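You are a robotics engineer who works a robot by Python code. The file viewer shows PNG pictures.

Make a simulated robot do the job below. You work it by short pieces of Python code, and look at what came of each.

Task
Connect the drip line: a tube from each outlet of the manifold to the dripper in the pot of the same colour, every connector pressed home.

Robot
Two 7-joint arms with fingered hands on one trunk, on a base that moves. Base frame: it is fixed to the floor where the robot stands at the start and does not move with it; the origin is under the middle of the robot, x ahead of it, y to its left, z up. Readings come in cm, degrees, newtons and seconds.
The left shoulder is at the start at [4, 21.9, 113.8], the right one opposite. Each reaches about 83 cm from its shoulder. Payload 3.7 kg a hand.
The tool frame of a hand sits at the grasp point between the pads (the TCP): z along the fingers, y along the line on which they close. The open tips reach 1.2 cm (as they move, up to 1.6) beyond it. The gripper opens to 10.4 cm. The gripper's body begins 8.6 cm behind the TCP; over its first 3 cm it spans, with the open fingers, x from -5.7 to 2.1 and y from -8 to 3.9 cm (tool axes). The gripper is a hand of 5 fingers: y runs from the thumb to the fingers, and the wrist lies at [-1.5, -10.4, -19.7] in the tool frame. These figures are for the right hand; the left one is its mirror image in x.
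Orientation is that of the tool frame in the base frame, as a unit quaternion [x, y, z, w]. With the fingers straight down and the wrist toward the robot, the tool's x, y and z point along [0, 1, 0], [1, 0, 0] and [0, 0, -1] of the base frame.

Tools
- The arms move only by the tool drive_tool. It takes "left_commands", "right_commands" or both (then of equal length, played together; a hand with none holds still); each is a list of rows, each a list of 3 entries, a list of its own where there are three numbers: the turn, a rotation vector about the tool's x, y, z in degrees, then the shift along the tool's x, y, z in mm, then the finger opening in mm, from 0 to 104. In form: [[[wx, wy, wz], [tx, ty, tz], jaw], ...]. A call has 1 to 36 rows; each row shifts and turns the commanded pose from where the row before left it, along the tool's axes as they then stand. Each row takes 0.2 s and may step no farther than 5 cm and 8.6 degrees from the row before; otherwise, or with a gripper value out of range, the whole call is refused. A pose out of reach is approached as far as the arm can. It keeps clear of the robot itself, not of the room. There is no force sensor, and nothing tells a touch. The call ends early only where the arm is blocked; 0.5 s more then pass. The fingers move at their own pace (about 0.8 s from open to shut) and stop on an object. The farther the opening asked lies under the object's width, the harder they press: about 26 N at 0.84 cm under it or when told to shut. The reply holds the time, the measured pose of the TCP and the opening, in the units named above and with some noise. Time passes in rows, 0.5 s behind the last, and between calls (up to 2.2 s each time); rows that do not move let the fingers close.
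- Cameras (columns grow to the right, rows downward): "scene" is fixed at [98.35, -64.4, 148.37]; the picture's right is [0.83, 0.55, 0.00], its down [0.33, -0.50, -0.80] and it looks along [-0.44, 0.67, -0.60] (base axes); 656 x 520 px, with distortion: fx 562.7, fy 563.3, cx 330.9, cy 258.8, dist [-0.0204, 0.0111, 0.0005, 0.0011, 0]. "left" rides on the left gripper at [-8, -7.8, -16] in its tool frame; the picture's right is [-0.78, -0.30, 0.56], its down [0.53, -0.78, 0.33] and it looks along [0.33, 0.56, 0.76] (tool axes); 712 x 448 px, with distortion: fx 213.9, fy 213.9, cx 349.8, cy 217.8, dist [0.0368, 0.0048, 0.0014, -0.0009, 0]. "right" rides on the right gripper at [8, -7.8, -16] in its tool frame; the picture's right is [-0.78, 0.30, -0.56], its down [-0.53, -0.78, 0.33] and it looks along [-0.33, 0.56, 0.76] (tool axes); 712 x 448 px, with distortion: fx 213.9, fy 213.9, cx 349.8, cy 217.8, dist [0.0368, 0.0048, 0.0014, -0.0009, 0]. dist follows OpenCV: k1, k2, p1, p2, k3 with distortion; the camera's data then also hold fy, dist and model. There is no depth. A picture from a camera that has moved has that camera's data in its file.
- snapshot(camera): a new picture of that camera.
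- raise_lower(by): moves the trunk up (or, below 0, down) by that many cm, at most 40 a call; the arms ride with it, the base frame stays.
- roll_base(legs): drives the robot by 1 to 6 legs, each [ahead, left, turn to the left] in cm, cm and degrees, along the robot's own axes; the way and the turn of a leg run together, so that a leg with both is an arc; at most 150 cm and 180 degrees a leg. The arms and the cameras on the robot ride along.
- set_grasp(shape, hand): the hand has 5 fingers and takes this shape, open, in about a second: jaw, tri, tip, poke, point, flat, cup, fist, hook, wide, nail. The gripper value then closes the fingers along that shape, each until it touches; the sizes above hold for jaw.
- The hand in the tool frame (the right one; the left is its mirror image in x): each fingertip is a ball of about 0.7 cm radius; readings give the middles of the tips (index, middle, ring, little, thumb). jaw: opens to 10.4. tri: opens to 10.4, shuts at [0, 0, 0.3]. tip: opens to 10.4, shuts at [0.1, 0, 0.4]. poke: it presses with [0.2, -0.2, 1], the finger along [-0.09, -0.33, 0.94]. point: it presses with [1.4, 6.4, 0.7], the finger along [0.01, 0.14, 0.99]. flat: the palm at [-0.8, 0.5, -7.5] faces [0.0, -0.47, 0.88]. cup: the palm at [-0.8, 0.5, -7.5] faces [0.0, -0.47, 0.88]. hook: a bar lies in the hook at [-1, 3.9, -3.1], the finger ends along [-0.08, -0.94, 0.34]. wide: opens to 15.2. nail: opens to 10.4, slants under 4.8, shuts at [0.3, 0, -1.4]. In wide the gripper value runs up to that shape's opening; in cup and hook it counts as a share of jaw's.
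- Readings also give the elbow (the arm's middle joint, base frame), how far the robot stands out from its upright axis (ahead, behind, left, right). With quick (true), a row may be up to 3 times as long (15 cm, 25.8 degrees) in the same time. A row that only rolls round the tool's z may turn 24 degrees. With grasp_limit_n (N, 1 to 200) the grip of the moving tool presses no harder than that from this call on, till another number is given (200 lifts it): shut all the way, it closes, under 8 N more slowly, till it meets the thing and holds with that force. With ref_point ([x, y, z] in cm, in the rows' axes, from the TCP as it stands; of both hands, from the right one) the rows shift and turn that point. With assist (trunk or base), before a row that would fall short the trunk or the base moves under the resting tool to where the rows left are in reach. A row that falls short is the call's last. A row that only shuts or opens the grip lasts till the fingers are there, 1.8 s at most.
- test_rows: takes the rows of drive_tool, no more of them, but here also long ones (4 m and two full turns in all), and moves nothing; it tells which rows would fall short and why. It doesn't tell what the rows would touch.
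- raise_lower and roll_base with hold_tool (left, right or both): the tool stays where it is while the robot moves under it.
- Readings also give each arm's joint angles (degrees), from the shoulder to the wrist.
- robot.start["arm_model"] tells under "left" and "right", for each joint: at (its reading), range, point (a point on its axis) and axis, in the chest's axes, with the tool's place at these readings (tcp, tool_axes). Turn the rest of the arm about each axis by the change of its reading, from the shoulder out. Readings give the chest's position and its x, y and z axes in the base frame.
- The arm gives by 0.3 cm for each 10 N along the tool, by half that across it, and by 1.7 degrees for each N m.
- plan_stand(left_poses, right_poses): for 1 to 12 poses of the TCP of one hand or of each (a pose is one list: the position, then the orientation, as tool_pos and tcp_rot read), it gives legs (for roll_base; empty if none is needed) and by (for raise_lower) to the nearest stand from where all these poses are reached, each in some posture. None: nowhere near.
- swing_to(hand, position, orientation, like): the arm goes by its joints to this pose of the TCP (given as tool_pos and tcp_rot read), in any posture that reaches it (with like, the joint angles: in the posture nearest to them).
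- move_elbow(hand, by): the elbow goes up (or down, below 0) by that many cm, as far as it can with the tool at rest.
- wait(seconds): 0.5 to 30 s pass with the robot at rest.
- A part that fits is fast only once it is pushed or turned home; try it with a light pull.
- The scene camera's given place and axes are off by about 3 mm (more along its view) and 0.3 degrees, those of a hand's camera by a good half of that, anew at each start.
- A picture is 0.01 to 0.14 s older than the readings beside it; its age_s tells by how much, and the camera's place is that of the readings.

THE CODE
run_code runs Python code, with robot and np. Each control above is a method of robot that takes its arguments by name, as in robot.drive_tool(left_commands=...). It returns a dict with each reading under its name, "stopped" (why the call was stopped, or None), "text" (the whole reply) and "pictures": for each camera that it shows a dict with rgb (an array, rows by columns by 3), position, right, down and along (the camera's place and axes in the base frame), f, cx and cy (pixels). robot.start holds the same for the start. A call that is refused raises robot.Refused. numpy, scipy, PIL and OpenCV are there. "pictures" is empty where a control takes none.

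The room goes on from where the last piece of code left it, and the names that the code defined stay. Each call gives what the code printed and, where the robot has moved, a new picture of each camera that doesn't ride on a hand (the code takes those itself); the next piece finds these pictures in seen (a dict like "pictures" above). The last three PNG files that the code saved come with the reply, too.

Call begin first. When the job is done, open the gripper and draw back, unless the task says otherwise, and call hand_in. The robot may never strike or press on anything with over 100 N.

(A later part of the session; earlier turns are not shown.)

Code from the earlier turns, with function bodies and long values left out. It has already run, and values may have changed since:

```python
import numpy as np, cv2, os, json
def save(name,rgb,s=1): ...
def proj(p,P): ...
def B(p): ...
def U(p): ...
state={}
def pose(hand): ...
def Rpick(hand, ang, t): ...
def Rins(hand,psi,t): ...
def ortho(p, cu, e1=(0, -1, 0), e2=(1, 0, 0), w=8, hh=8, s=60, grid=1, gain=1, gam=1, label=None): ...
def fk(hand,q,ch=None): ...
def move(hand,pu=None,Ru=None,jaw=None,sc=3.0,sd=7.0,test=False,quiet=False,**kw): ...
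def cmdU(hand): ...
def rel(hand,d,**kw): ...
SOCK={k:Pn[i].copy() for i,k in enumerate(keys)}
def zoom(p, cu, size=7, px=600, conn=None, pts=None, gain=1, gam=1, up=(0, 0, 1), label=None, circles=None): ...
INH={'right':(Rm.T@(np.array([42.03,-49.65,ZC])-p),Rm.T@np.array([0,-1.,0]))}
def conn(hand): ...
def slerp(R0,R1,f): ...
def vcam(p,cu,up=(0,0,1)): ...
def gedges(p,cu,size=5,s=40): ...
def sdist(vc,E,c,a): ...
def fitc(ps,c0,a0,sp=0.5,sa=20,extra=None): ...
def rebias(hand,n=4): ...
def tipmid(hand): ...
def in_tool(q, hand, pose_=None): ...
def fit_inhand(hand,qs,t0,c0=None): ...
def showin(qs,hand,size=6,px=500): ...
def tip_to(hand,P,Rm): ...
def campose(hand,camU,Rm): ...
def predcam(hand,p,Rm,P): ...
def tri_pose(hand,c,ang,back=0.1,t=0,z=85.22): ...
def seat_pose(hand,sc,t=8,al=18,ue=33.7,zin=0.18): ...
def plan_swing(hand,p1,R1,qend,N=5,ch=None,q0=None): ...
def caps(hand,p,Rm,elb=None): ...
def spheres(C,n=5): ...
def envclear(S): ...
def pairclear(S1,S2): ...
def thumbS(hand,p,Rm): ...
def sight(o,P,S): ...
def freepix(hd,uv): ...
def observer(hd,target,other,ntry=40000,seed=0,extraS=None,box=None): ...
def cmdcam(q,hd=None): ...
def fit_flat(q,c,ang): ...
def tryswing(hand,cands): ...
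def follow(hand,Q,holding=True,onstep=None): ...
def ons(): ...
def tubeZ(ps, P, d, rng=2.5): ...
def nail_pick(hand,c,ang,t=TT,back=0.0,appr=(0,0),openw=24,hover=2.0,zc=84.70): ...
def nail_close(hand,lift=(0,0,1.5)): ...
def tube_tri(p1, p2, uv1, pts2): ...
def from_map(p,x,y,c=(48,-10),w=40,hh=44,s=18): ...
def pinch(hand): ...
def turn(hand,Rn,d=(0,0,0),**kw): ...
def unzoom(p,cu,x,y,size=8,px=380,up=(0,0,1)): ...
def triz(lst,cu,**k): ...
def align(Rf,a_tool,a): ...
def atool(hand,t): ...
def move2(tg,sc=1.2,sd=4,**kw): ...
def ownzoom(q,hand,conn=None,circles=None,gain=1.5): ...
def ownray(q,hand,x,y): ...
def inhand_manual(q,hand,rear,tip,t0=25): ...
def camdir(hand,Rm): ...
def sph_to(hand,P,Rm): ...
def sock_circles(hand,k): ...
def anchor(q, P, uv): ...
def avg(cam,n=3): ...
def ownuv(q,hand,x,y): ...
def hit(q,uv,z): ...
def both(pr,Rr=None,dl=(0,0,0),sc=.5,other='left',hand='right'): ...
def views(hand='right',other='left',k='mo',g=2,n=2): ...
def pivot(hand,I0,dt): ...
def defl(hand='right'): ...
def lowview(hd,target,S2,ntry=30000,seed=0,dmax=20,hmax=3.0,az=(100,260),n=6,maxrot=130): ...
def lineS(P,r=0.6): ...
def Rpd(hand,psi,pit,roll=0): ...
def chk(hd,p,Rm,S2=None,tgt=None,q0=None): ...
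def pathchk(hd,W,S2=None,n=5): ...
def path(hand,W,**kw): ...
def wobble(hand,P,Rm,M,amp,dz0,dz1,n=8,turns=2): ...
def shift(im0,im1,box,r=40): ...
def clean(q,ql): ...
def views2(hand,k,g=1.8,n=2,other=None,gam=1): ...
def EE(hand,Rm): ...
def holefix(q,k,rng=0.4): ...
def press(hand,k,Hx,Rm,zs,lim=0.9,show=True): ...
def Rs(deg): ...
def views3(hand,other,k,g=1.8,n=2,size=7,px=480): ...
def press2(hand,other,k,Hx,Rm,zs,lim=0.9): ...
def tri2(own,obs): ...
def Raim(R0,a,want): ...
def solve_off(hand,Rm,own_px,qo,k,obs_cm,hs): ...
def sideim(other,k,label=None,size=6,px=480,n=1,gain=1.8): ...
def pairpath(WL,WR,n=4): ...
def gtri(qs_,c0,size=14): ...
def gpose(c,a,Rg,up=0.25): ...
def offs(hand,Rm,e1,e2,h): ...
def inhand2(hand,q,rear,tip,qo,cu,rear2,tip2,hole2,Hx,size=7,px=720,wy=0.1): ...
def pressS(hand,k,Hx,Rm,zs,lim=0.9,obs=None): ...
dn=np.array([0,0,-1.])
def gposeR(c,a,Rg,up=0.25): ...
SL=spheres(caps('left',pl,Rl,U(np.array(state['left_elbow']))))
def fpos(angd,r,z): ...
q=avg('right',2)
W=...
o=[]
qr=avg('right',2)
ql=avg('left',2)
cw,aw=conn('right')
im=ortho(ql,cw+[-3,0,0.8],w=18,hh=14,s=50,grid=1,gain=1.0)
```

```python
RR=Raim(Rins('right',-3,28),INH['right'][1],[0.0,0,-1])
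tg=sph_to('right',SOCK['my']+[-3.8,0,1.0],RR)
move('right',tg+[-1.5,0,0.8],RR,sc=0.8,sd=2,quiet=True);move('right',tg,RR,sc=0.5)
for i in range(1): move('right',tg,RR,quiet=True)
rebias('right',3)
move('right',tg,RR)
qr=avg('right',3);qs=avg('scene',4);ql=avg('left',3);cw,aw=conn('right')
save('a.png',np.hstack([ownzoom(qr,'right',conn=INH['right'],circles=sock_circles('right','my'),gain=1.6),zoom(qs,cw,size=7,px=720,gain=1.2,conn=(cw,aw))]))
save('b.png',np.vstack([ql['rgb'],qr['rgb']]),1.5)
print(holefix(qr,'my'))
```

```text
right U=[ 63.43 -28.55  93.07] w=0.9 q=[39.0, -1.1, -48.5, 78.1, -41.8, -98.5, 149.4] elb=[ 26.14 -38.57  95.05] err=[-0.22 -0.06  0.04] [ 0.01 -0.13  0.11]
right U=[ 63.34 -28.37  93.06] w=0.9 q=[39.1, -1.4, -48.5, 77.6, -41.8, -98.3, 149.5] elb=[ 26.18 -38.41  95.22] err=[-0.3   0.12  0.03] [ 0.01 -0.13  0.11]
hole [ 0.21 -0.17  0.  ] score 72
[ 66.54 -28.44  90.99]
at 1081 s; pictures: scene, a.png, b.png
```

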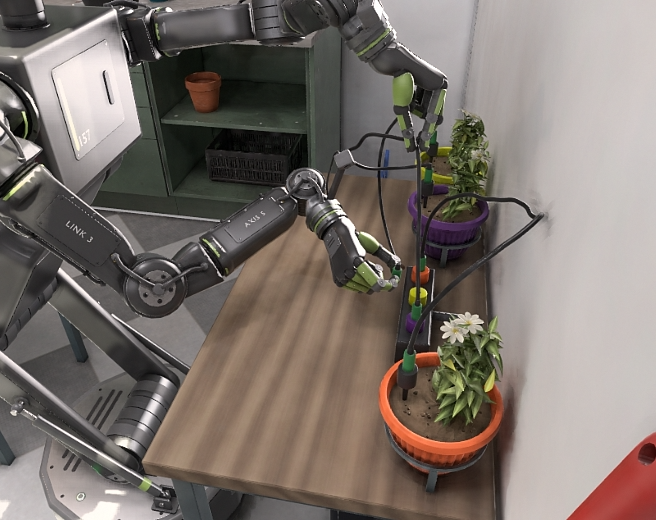

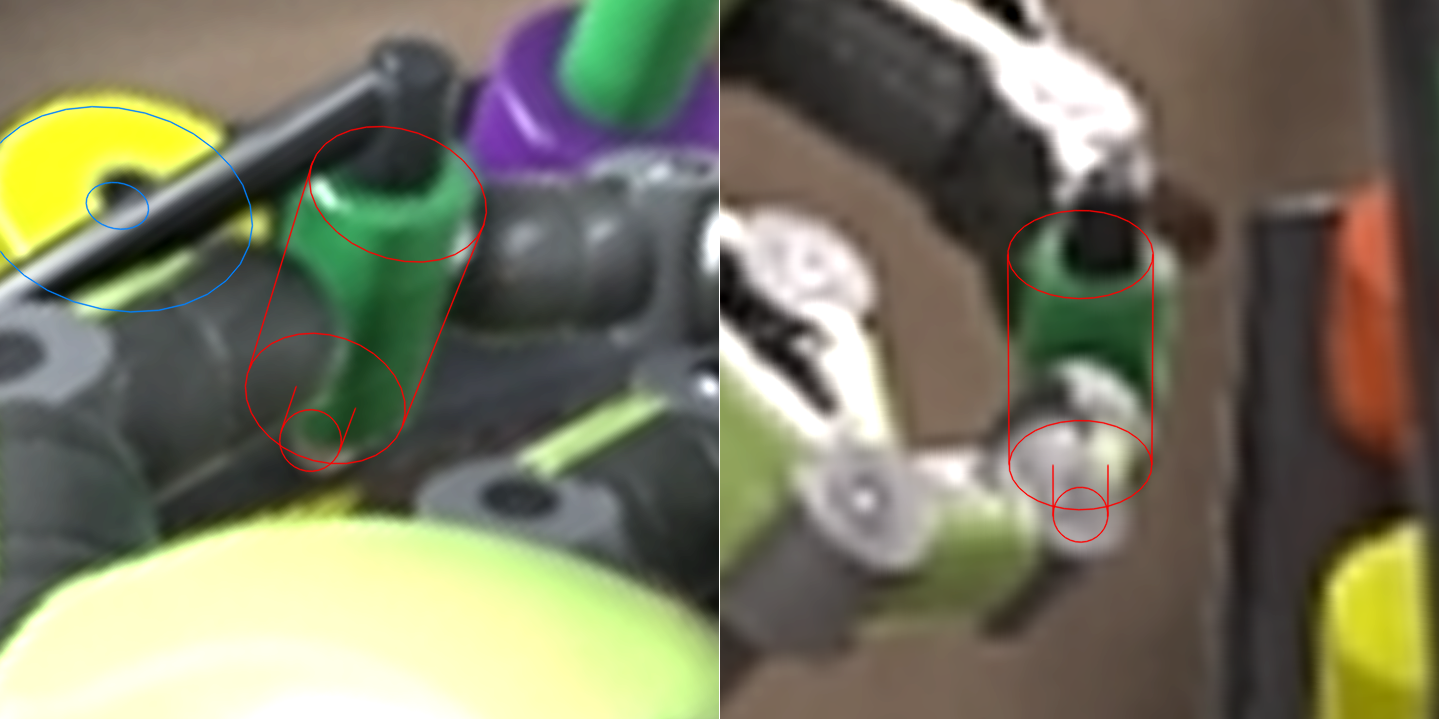

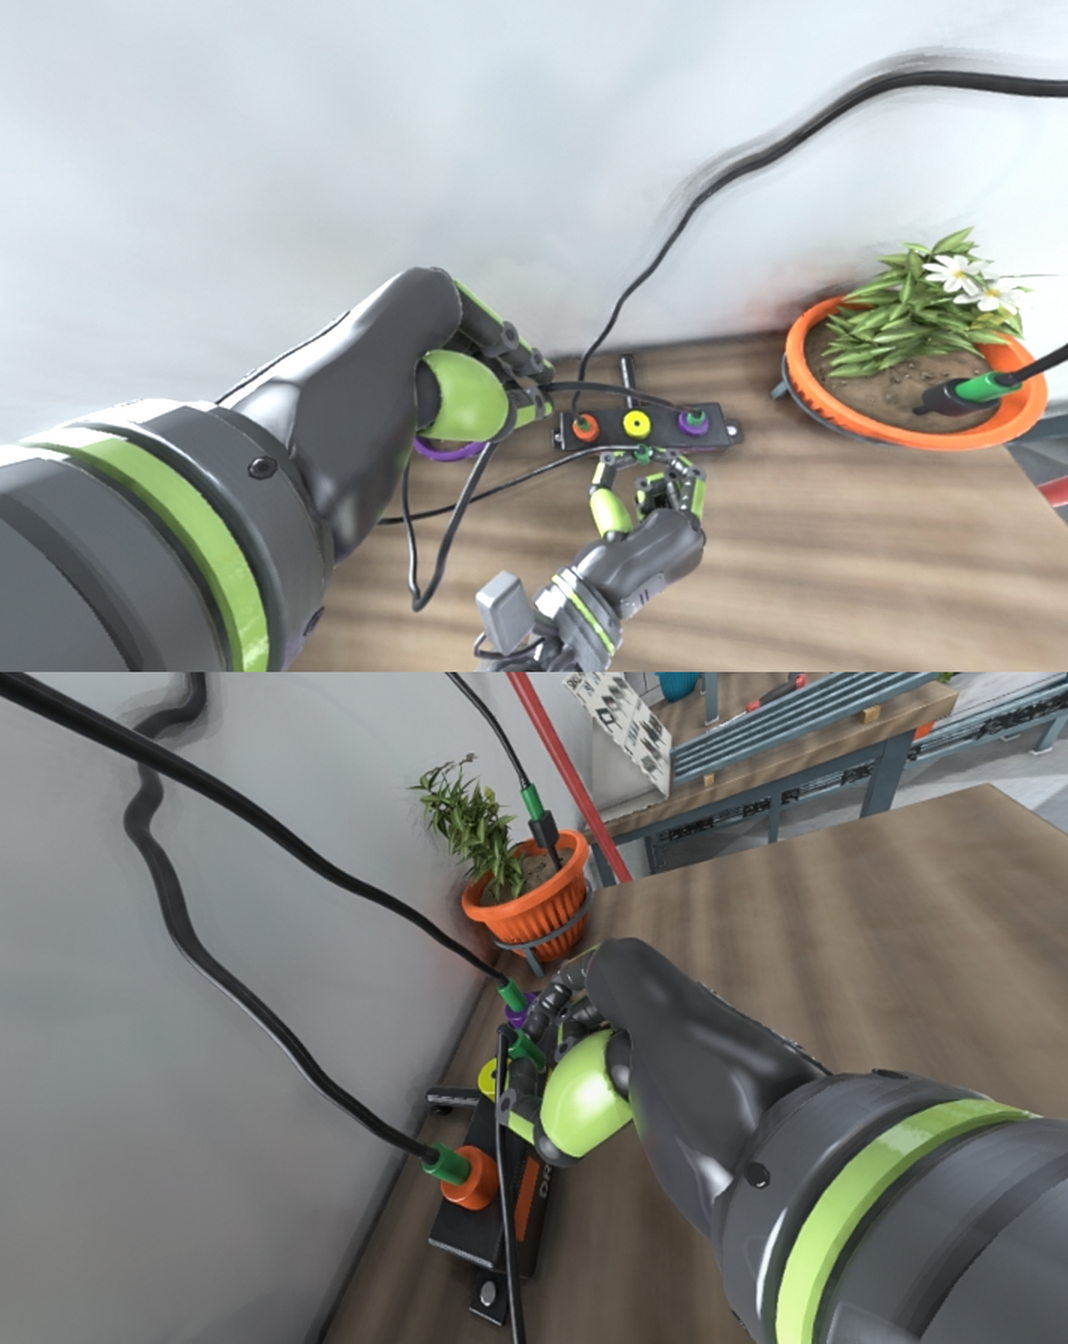

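```python
qr=avg('right',4);qs=avg('scene',5);ql=avg('left',4)
print(state['right_width'],state['right_fingertips'])
save('a.png',np.hstack([ownzoom(qr,'right',gain=2.3),zoom(qs,cw,size=7,px=720,gain=1.3,gam=0.75)]))
save('b.png',np.hstack([zoom(ql,cw,size=7,px=720,gain=1.0,conn=(cw,aw)),zoom(ql,cw,size=7,px=720,gain=1.0)]))
```

```text
0.9 [[0.45, 1.12, -1.36], [-0.9, -0.15, -5.89], [-2.49, -0.43, -6.52], [-3.71, -0.44, -6.99], [0.26, -1.3, -1.52]]
at 1081 s; pictures: a.png, b.png
```

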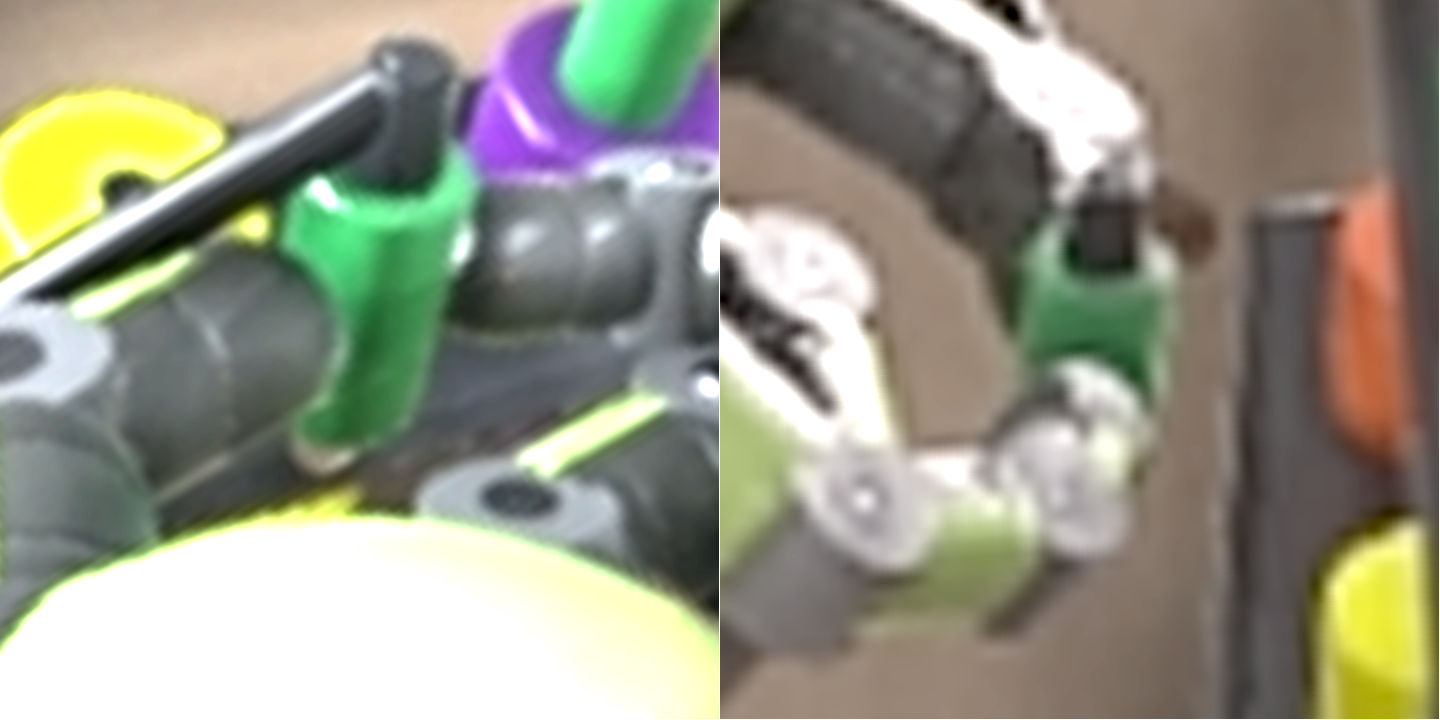

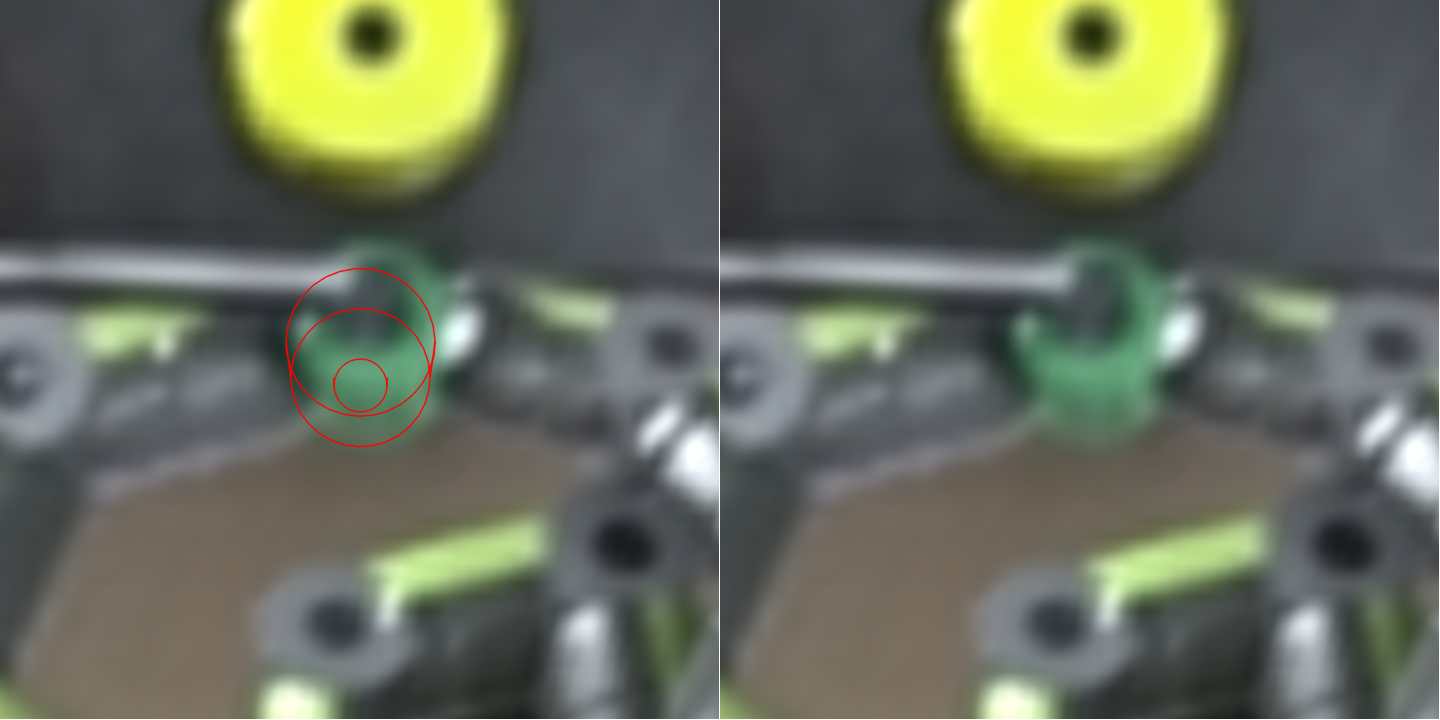

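```python
Hx=hit(qr,ownuv(qr,'right',130,195),90.99);print(Hx-SOCK['my'])
Ia=inhand_manual(qr,'right',(388,170),(322,447))
Ib=inhand2('right',qr,(388,170),(322,447),ql,cw,(372,315),(367,387),(371,35),Hx)
p,Rm=cmdU('right');print(Rm@Ia[1],Rm@Ib[1])
```

```text
[ 0.09 -0.18 -0.  ]
in hand [ 0.37 -0.16 -1.42] [-0.93  0.    0.37] t=21.8 res [-0.01  0.22 -0.09 -0.23  0.08]
in hand [ 0.25 -0.04 -1.18] [-0.93 -0.    0.36] t=21.1 world dir [-0.11 -0.   -0.99] sphere-hole [-3.92  0.05  0.89] res [ 0.11 -0.12 -0.46 -0.17  0.38  0.97  0.58 -0.04]
[-0.1  -0.01 -0.99] [-0.11 -0.   -0.99]
at 1081 s; pictures: none, as the robot has not moved
```

```python
a_=(Ia[1]+Ib[1]);a_/=np.linalg.norm(a_);INH['right']=((Ia[0]+Ib[0])/2,a_)
RR=Raim(RR,a_,[0.015,0,-1])
move('right',sph_to('right',Hx+[-2,0,0.9],RR),RR,sc=0.4,sd=1.5,quiet=True)
move('right',sph_to('right',Hx+[0,0,0.65],RR),RR,sc=0.3)
qr=avg('right',4);qs=avg('scene',4);ql=avg('left',4);cw,aw=conn('right')
ci=[(SOCK['my'],np.array([0,0,1.]),.31),(SOCK['my'],np.array([0,0,1.]),1.36)]
cu=SOCK['my']+[0,0,2.3]
save('a.png',np.hstack([ownzoom(qr,'right',conn=INH['right'],circles=sock_circles('right','my'),gain=2.0),zoom(qs,cu,size=7,px=720,gain=1.2,conn=(cw,aw),circles=ci)]))
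save('b.png',np.hstack([zoom(ql,cu,size=7,px=720,gain=1.0,conn=(cw,aw),circles=ci),zoom(ql,cu,size=18,px=720,gain=1.0)]))
```

```text
right U=[ 67.51 -28.42  92.88] w=0.92 q=[44.3, -2.0, -51.6, 65.6, -41.2, -91.2, 160.6] elb=[ 28.31 -37.95  97.03] err=[0.02 0.19 0.05] [0.1  0.32 0.14]
at 1084 s; pictures: scene, a.png, b.png
```

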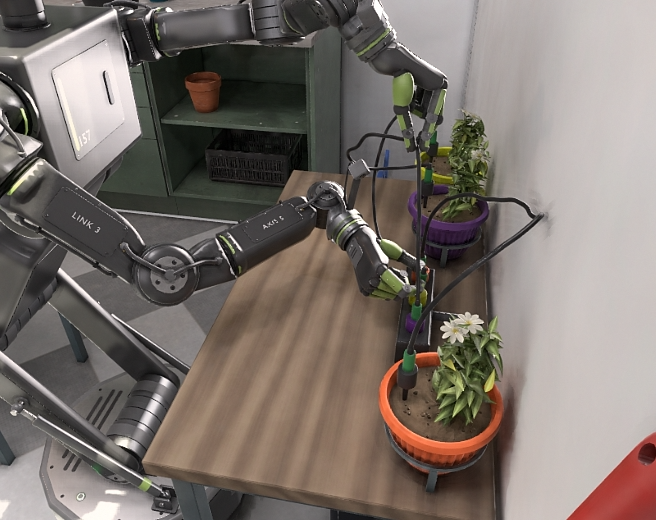

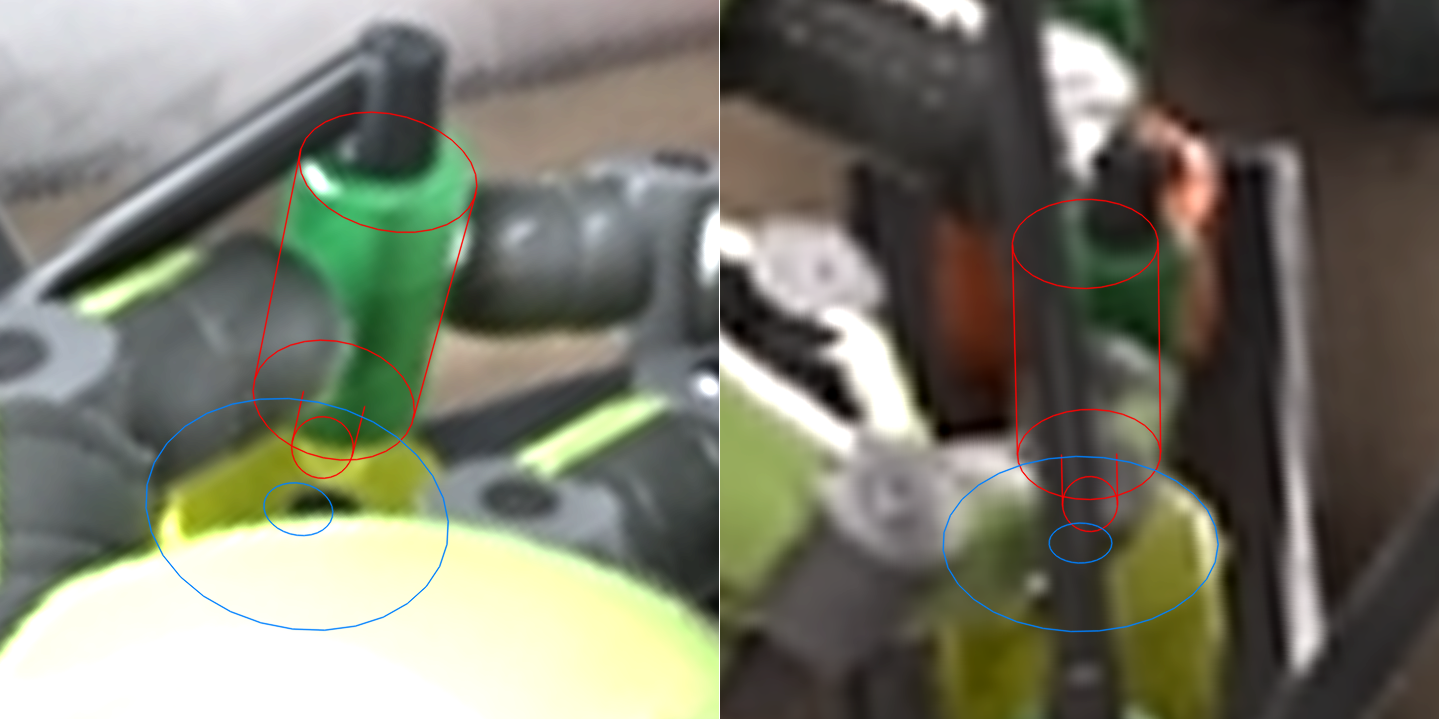

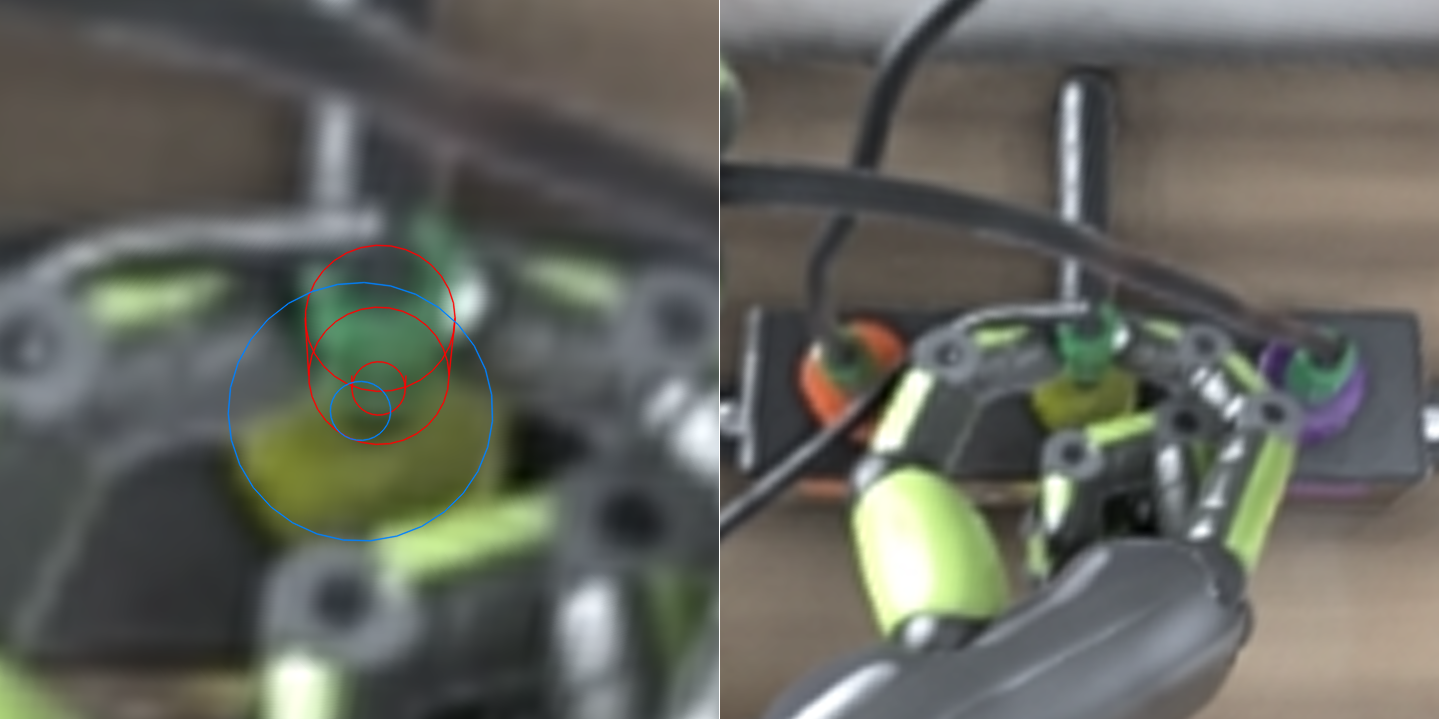

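```python
ql_prev_hole=unzoom(ql,np.array([62.55,-28.27,93.92]),371,35,size=7,px=720)
print('hole px pred',proj(ql,B(SOCK['my'])),'obs',ql_prev_hole)
Hx2=hit(qr,ownuv(qr,'right',322,515),90.99);print(Hx2-SOCK['my'])
o_,d_,D_,e1_,e2_=vcam(ql,cu,(0,0,1))
hp=hit(ql,ql_prev_hole,90.99);v=hp-o_;hpx=(360+(v@e1_)/(v@d_)*D_*720/7,360-(v@e2_)/(v@d_)*D_*720/7);print(hp-SOCK['my'],hpx)
Ia=inhand_manual(qr,'right',(383,150),(329,450))
Ib=inhand2('right',qr,(383,150),(329,450),ql,cu,(380,278),(374,382),hpx,Hx2)
p,Rm=cmdU('right');print(Rm@Ia[1],p+Rm@(Ia[0]+1.93*Ia[1])-Hx2)
```

```text
hole px pred [423.25 282.27] obs [424.13 281.72]
[-0.14 -0.17 -0.  ]
[ 0.08 -0.16 -0.  ] (np.float64(375.51898126044983), np.float64(402.38615879920326))
in hand [ 0.47 -0.17 -1.43] [-0.96  0.    0.3 ] t=17.2 res [-0.    0.43 -0.13 -0.4   0.01]
in hand [ 0.44 -0.12 -1.34] [-0.96 -0.01  0.29] t=16.6 world dir [-0.07  0.01 -1.  ] sphere-hole [0.08 0.03 0.79] res [-0.3  -0.12  0.4  -0.16 -0.09 -0.7  -0.15 -0.06]
[-0.06  0.   -1.  ] [0.03 0.06 0.85]
at 1084 s; pictures: none, as the robot has not moved
```

```python
a_=(Ia[1]+Ib[1]);a_/=np.linalg.norm(a_);INH['right']=((Ia[0]+Ib[0])/2,a_);Hx=Hx2
RR=Raim(RR,a_,[0.0,0,-1])
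fk0=[]
for z in (0.6,0.45):
    move('right',sph_to('right',Hx+[0,0,z],RR),RR,sc=.15,sd=1.5,quiet=True);fk0.append(fk('right',np.array(state['right_joint angles']))[0]-cmdU('right')[0]);print(U(pose('right')[0])-cmdU('right')[0])
FK0=np.mean(fk0,0);print(FK0,state['right_joint angles'])
def pressL(hand,k,Hx,Rm,zs,lim=0.9):
    out=[]
    for z in zs:
        move(hand,sph_to(hand,Hx+[0,0,z],Rm),Rm,sc=.1,quiet=True)
        pf=fk(hand,np.array(state[hand+'_joint angles']))[0]-FK0;pc,Rc=cmdU(hand);pm=U(pose(hand)[0]);d=0.65*(pf-pc)+0.35*(pm-pc)
        print('cmd %.2f defl'%z,d,'sphere depth %.2f'%(z+d[2]),'w',state[hand+'_width'])
        a=cv2.resize(ownzoom(avg(hand,1),hand,conn=INH[hand],gain=1.8),(360,360),interpolation=cv2.INTER_AREA)
        b=zoom(avg('left',2),hp+[0,0,1.5],size=5,px=360,gain=1.2,label='      %.2f'%z,conn=(hp+[0,0,1.93+max(z+d[2],-0.63)],dn))
        c=zoom(avg('scene',2),SOCK[k]+[0,0,1.5],size=7,px=360,gain=1.4,conn=(SOCK[k]+[0,0,1.3],dn))
        out.append(np.vstack([a,b,c])[:,40:-32])
        if d[2]>lim: break
    return out,d
o,d=pressL('right','my',Hx,RR,[0.35,0.15,0.0,-0.15],lim=0.3)
save('a.png',np.hstack(o))
```

```text
[-0.06  0.07 -0.  ]
[-0.12  0.02  0.06]
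[-0.09  0.14  0.28] [43.1, -1.5, -53.0, 64.9, -44.5, -89.9, 165.2]
cmd 0.35 defl [-0.03  0.02  0.14] sphere depth 0.49 w 0.91
cmd 0.15 defl [-0.04  0.13  0.08] sphere depth 0.23 w 0.85
cmd 0.00 defl [-0.08  0.18  0.16] sphere depth 0.16 w 0.73
cmd -0.15 defl [-0.07  0.2   0.28] sphere depth 0.13 w 0.73
at 1089 s; pictures: scene, a.png
```

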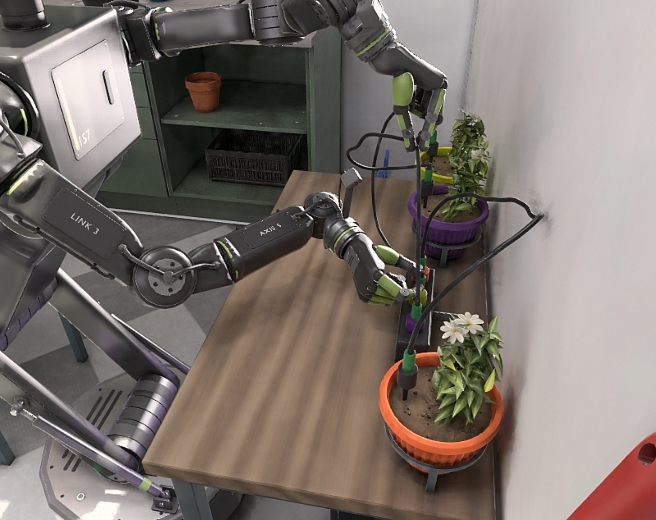

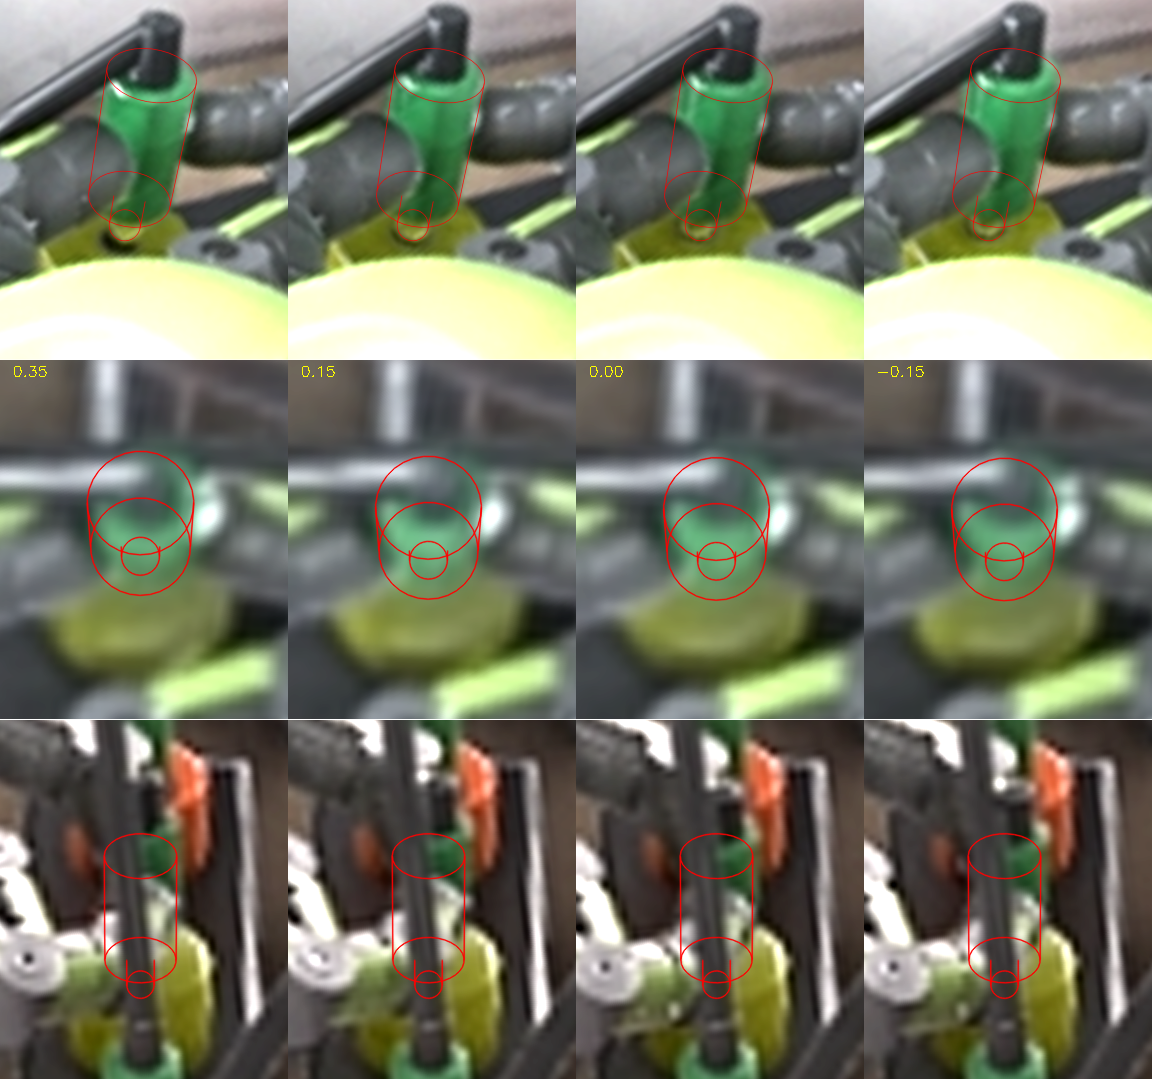

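```python
ql=avg('left',4);qs=avg('scene',4);qr=avg('right',3)
save('a.png',np.hstack([ortho(ql,SOCK['my']+[-2,0,2.8],w=18,hh=14,s=45,grid=0,gain=1.1),zoom(qs,SOCK['my']+[-2,-2,1.5],size=14,px=630,gain=1.3,gam=0.8)]))
save('b.png',zoom(qr,SOCK['my']+[0,-2,2],size=14,px=840,gain=1.6))
print(state['right_fingertips'],state['right_joint angles'])
```

```text
[[0.38, 1.03, -1.29], [-0.9, -0.15, -5.89], [-2.49, -0.43, -6.52], [-3.71, -0.44, -6.99], [0.38, -1.22, -1.5]] [43.5, -1.3, -54.4, 64.2, -43.5, -90.1, 166.4]
at 1089 s; pictures: a.png, b.png
```

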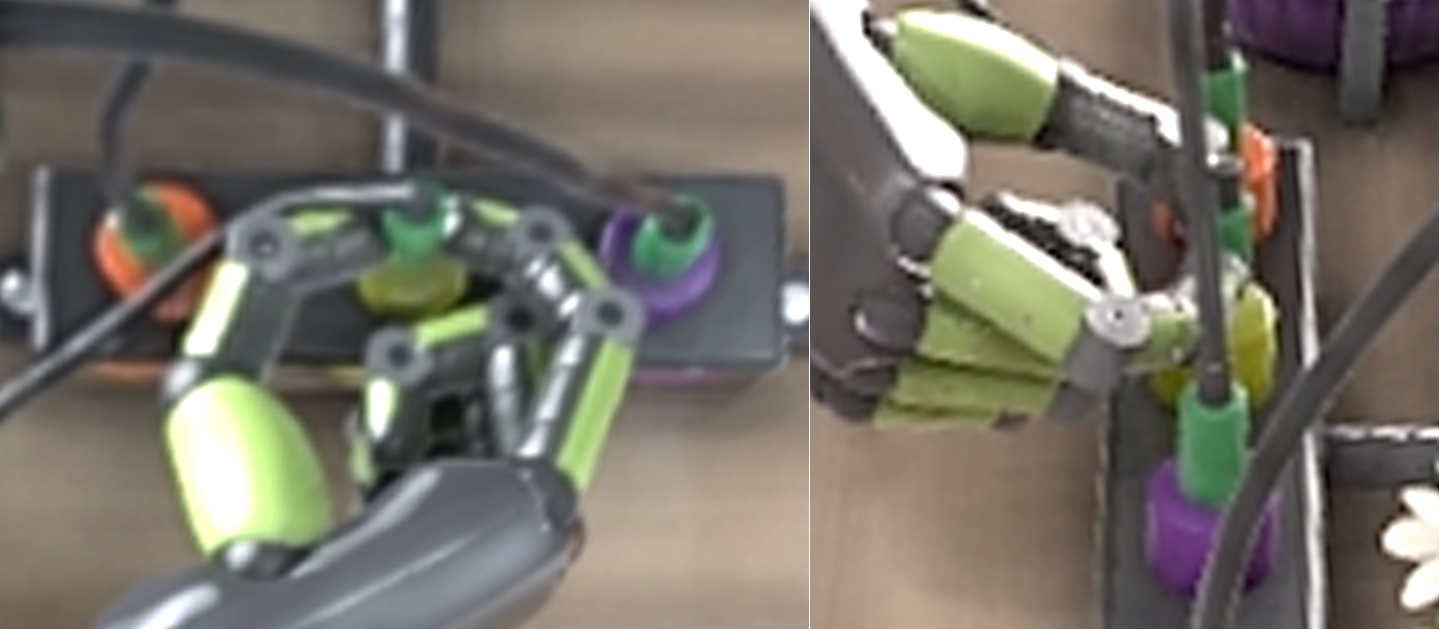

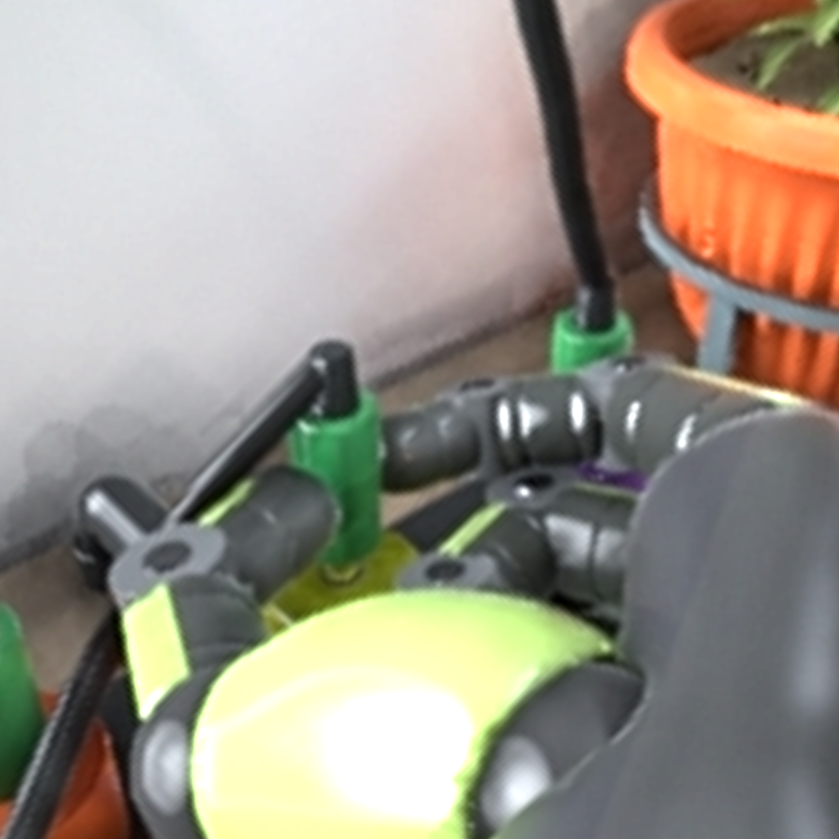

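```python
Hx=Hx+[-0.15,0.17,0]
o,d=pressL('right','my',Hx,RR,[-0.1,-0.15,-0.3,-0.45],lim=0.45)
save('a.png',np.hstack(o))
```

```text
cmd -0.10 defl [ 0.07 -0.01  0.19] sphere depth 0.09 w 0.74
cmd -0.15 defl [ 0.07 -0.01  0.24] sphere depth 0.09 w 0.74
cmd -0.30 defl [ 0.03 -0.02  0.34] sphere depth 0.04 w 0.74
cmd -0.45 defl [ 0.06 -0.    0.41] sphere depth -0.04 w 0.74
at 1091 s; pictures: scene, a.png
```

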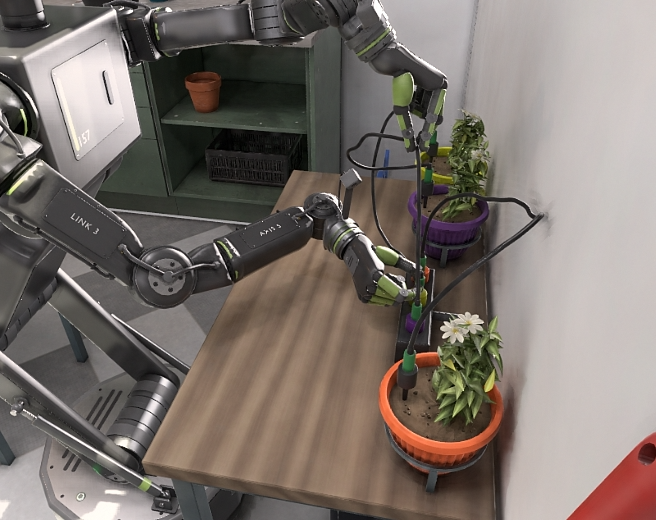

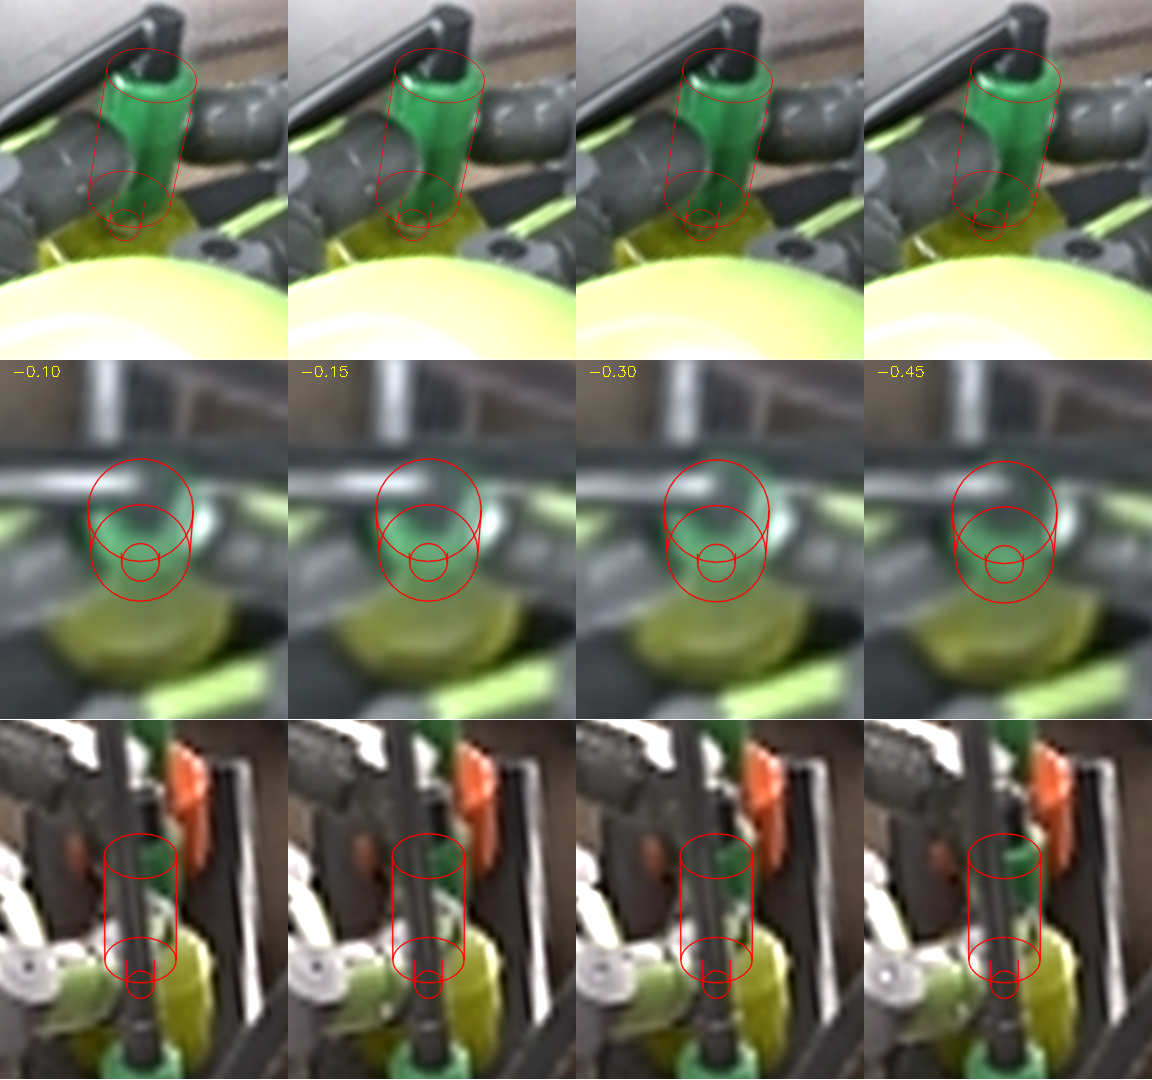

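```python
qr=avg('right',4);qs=avg('scene',5)
Ic=inhand_manual(qr,'right',(388,135),(330,438))
p,Rm=cmdU('right');print(Rm@Ic[1])
n_=Rm.T@[0,0,1.]
o=[]
for g in (0.45,0.75):
    cc=Ic[0]+Ic[1]*(1.3+g);o.append(ownzoom(qr,'right',conn=Ic,circles=[(cc,n_,.31),(cc,n_,1.36)],gain=2.4))
save('a.png',np.hstack(o))
save('b.png',np.hstack([ownzoom(qr,'right',gain=2.6),zoom(qs,SOCK['my']+[0,0,1.5],size=7,px=720,gain=1.5,gam=0.8,conn=(SOCK['my']+[0,0,1.3+0.45],dn))]))
```

```text
in hand [ 0.61 -0.16 -1.48] [-0.95 -0.01  0.3 ] t=17.5 res [ 0.02  0.1  -0.03 -0.09 -0.11]
[ 0.01  0.   -1.  ]
at 1091 s; pictures: a.png, b.png
```

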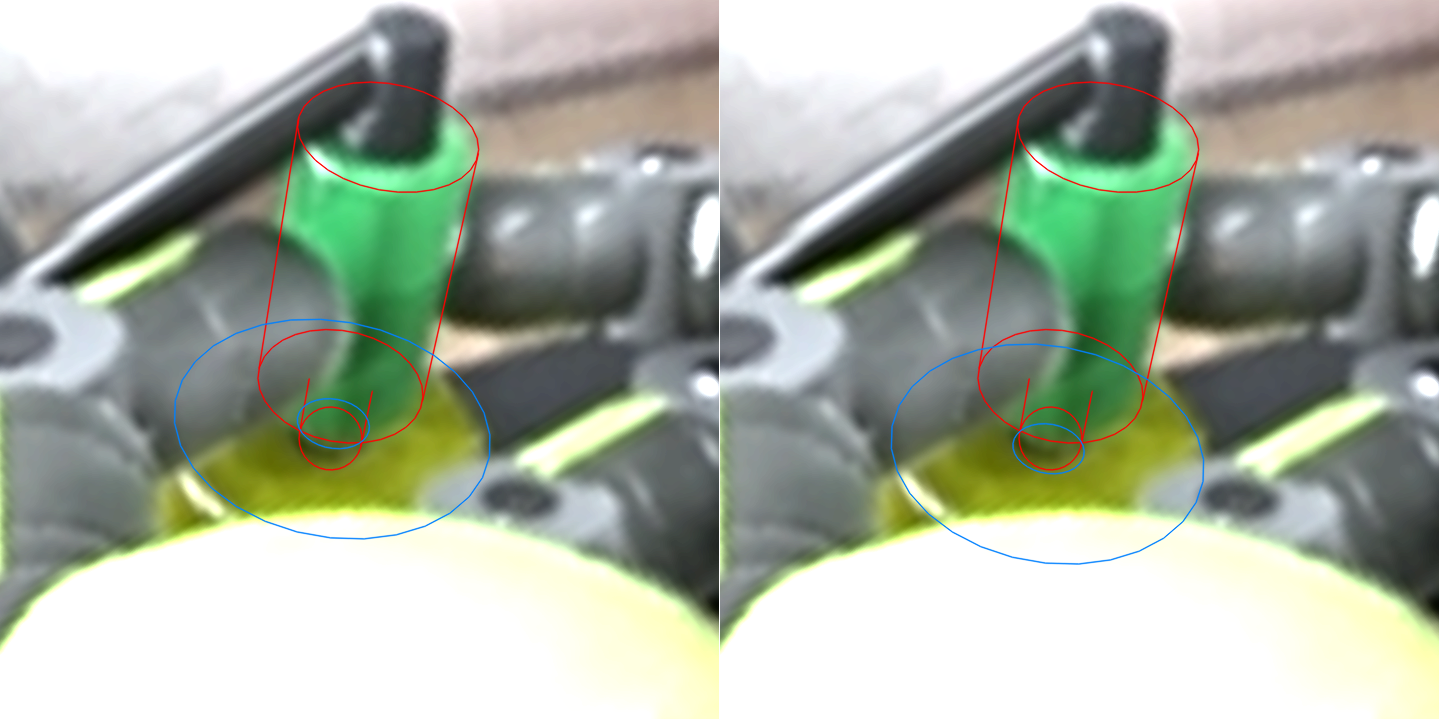

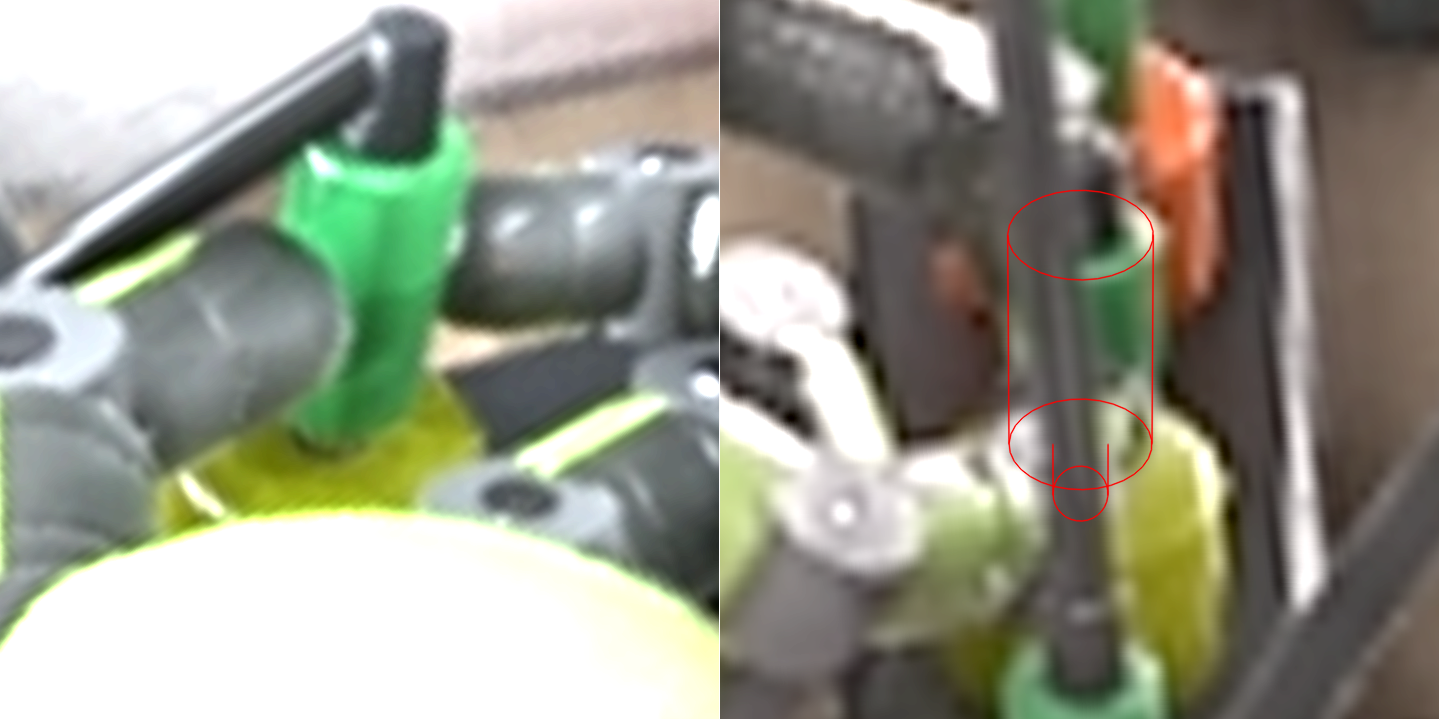

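```python
Hx=Hx+[-0.06,0,0]
o,d=pressL('right','my',Hx,RR,[-0.62,-0.8,-0.95,-1.1,-1.25],lim=0.88)
save('a.png',np.hstack(o));print(state['right_joint angles'])
```

```text
cmd -0.62 defl [0.1  0.01 0.52] sphere depth -0.10 w 0.74
cmd -0.80 defl [-0.04 -0.03  0.56] sphere depth -0.24 w 0.74
cmd -0.95 defl [-0.07 -0.03  0.58] sphere depth -0.37 w 0.69
cmd -1.10 defl [-0.07 -0.02  0.5 ] sphere depth -0.60 w 0.71
cmd -1.25 defl [-0.09  0.    0.57] sphere depth -0.68 w 0.71
[43.8, -1.1, -56.2, 62.9, -42.5, -90.2, 168.4]
at 1095 s; pictures: scene, a.png
```

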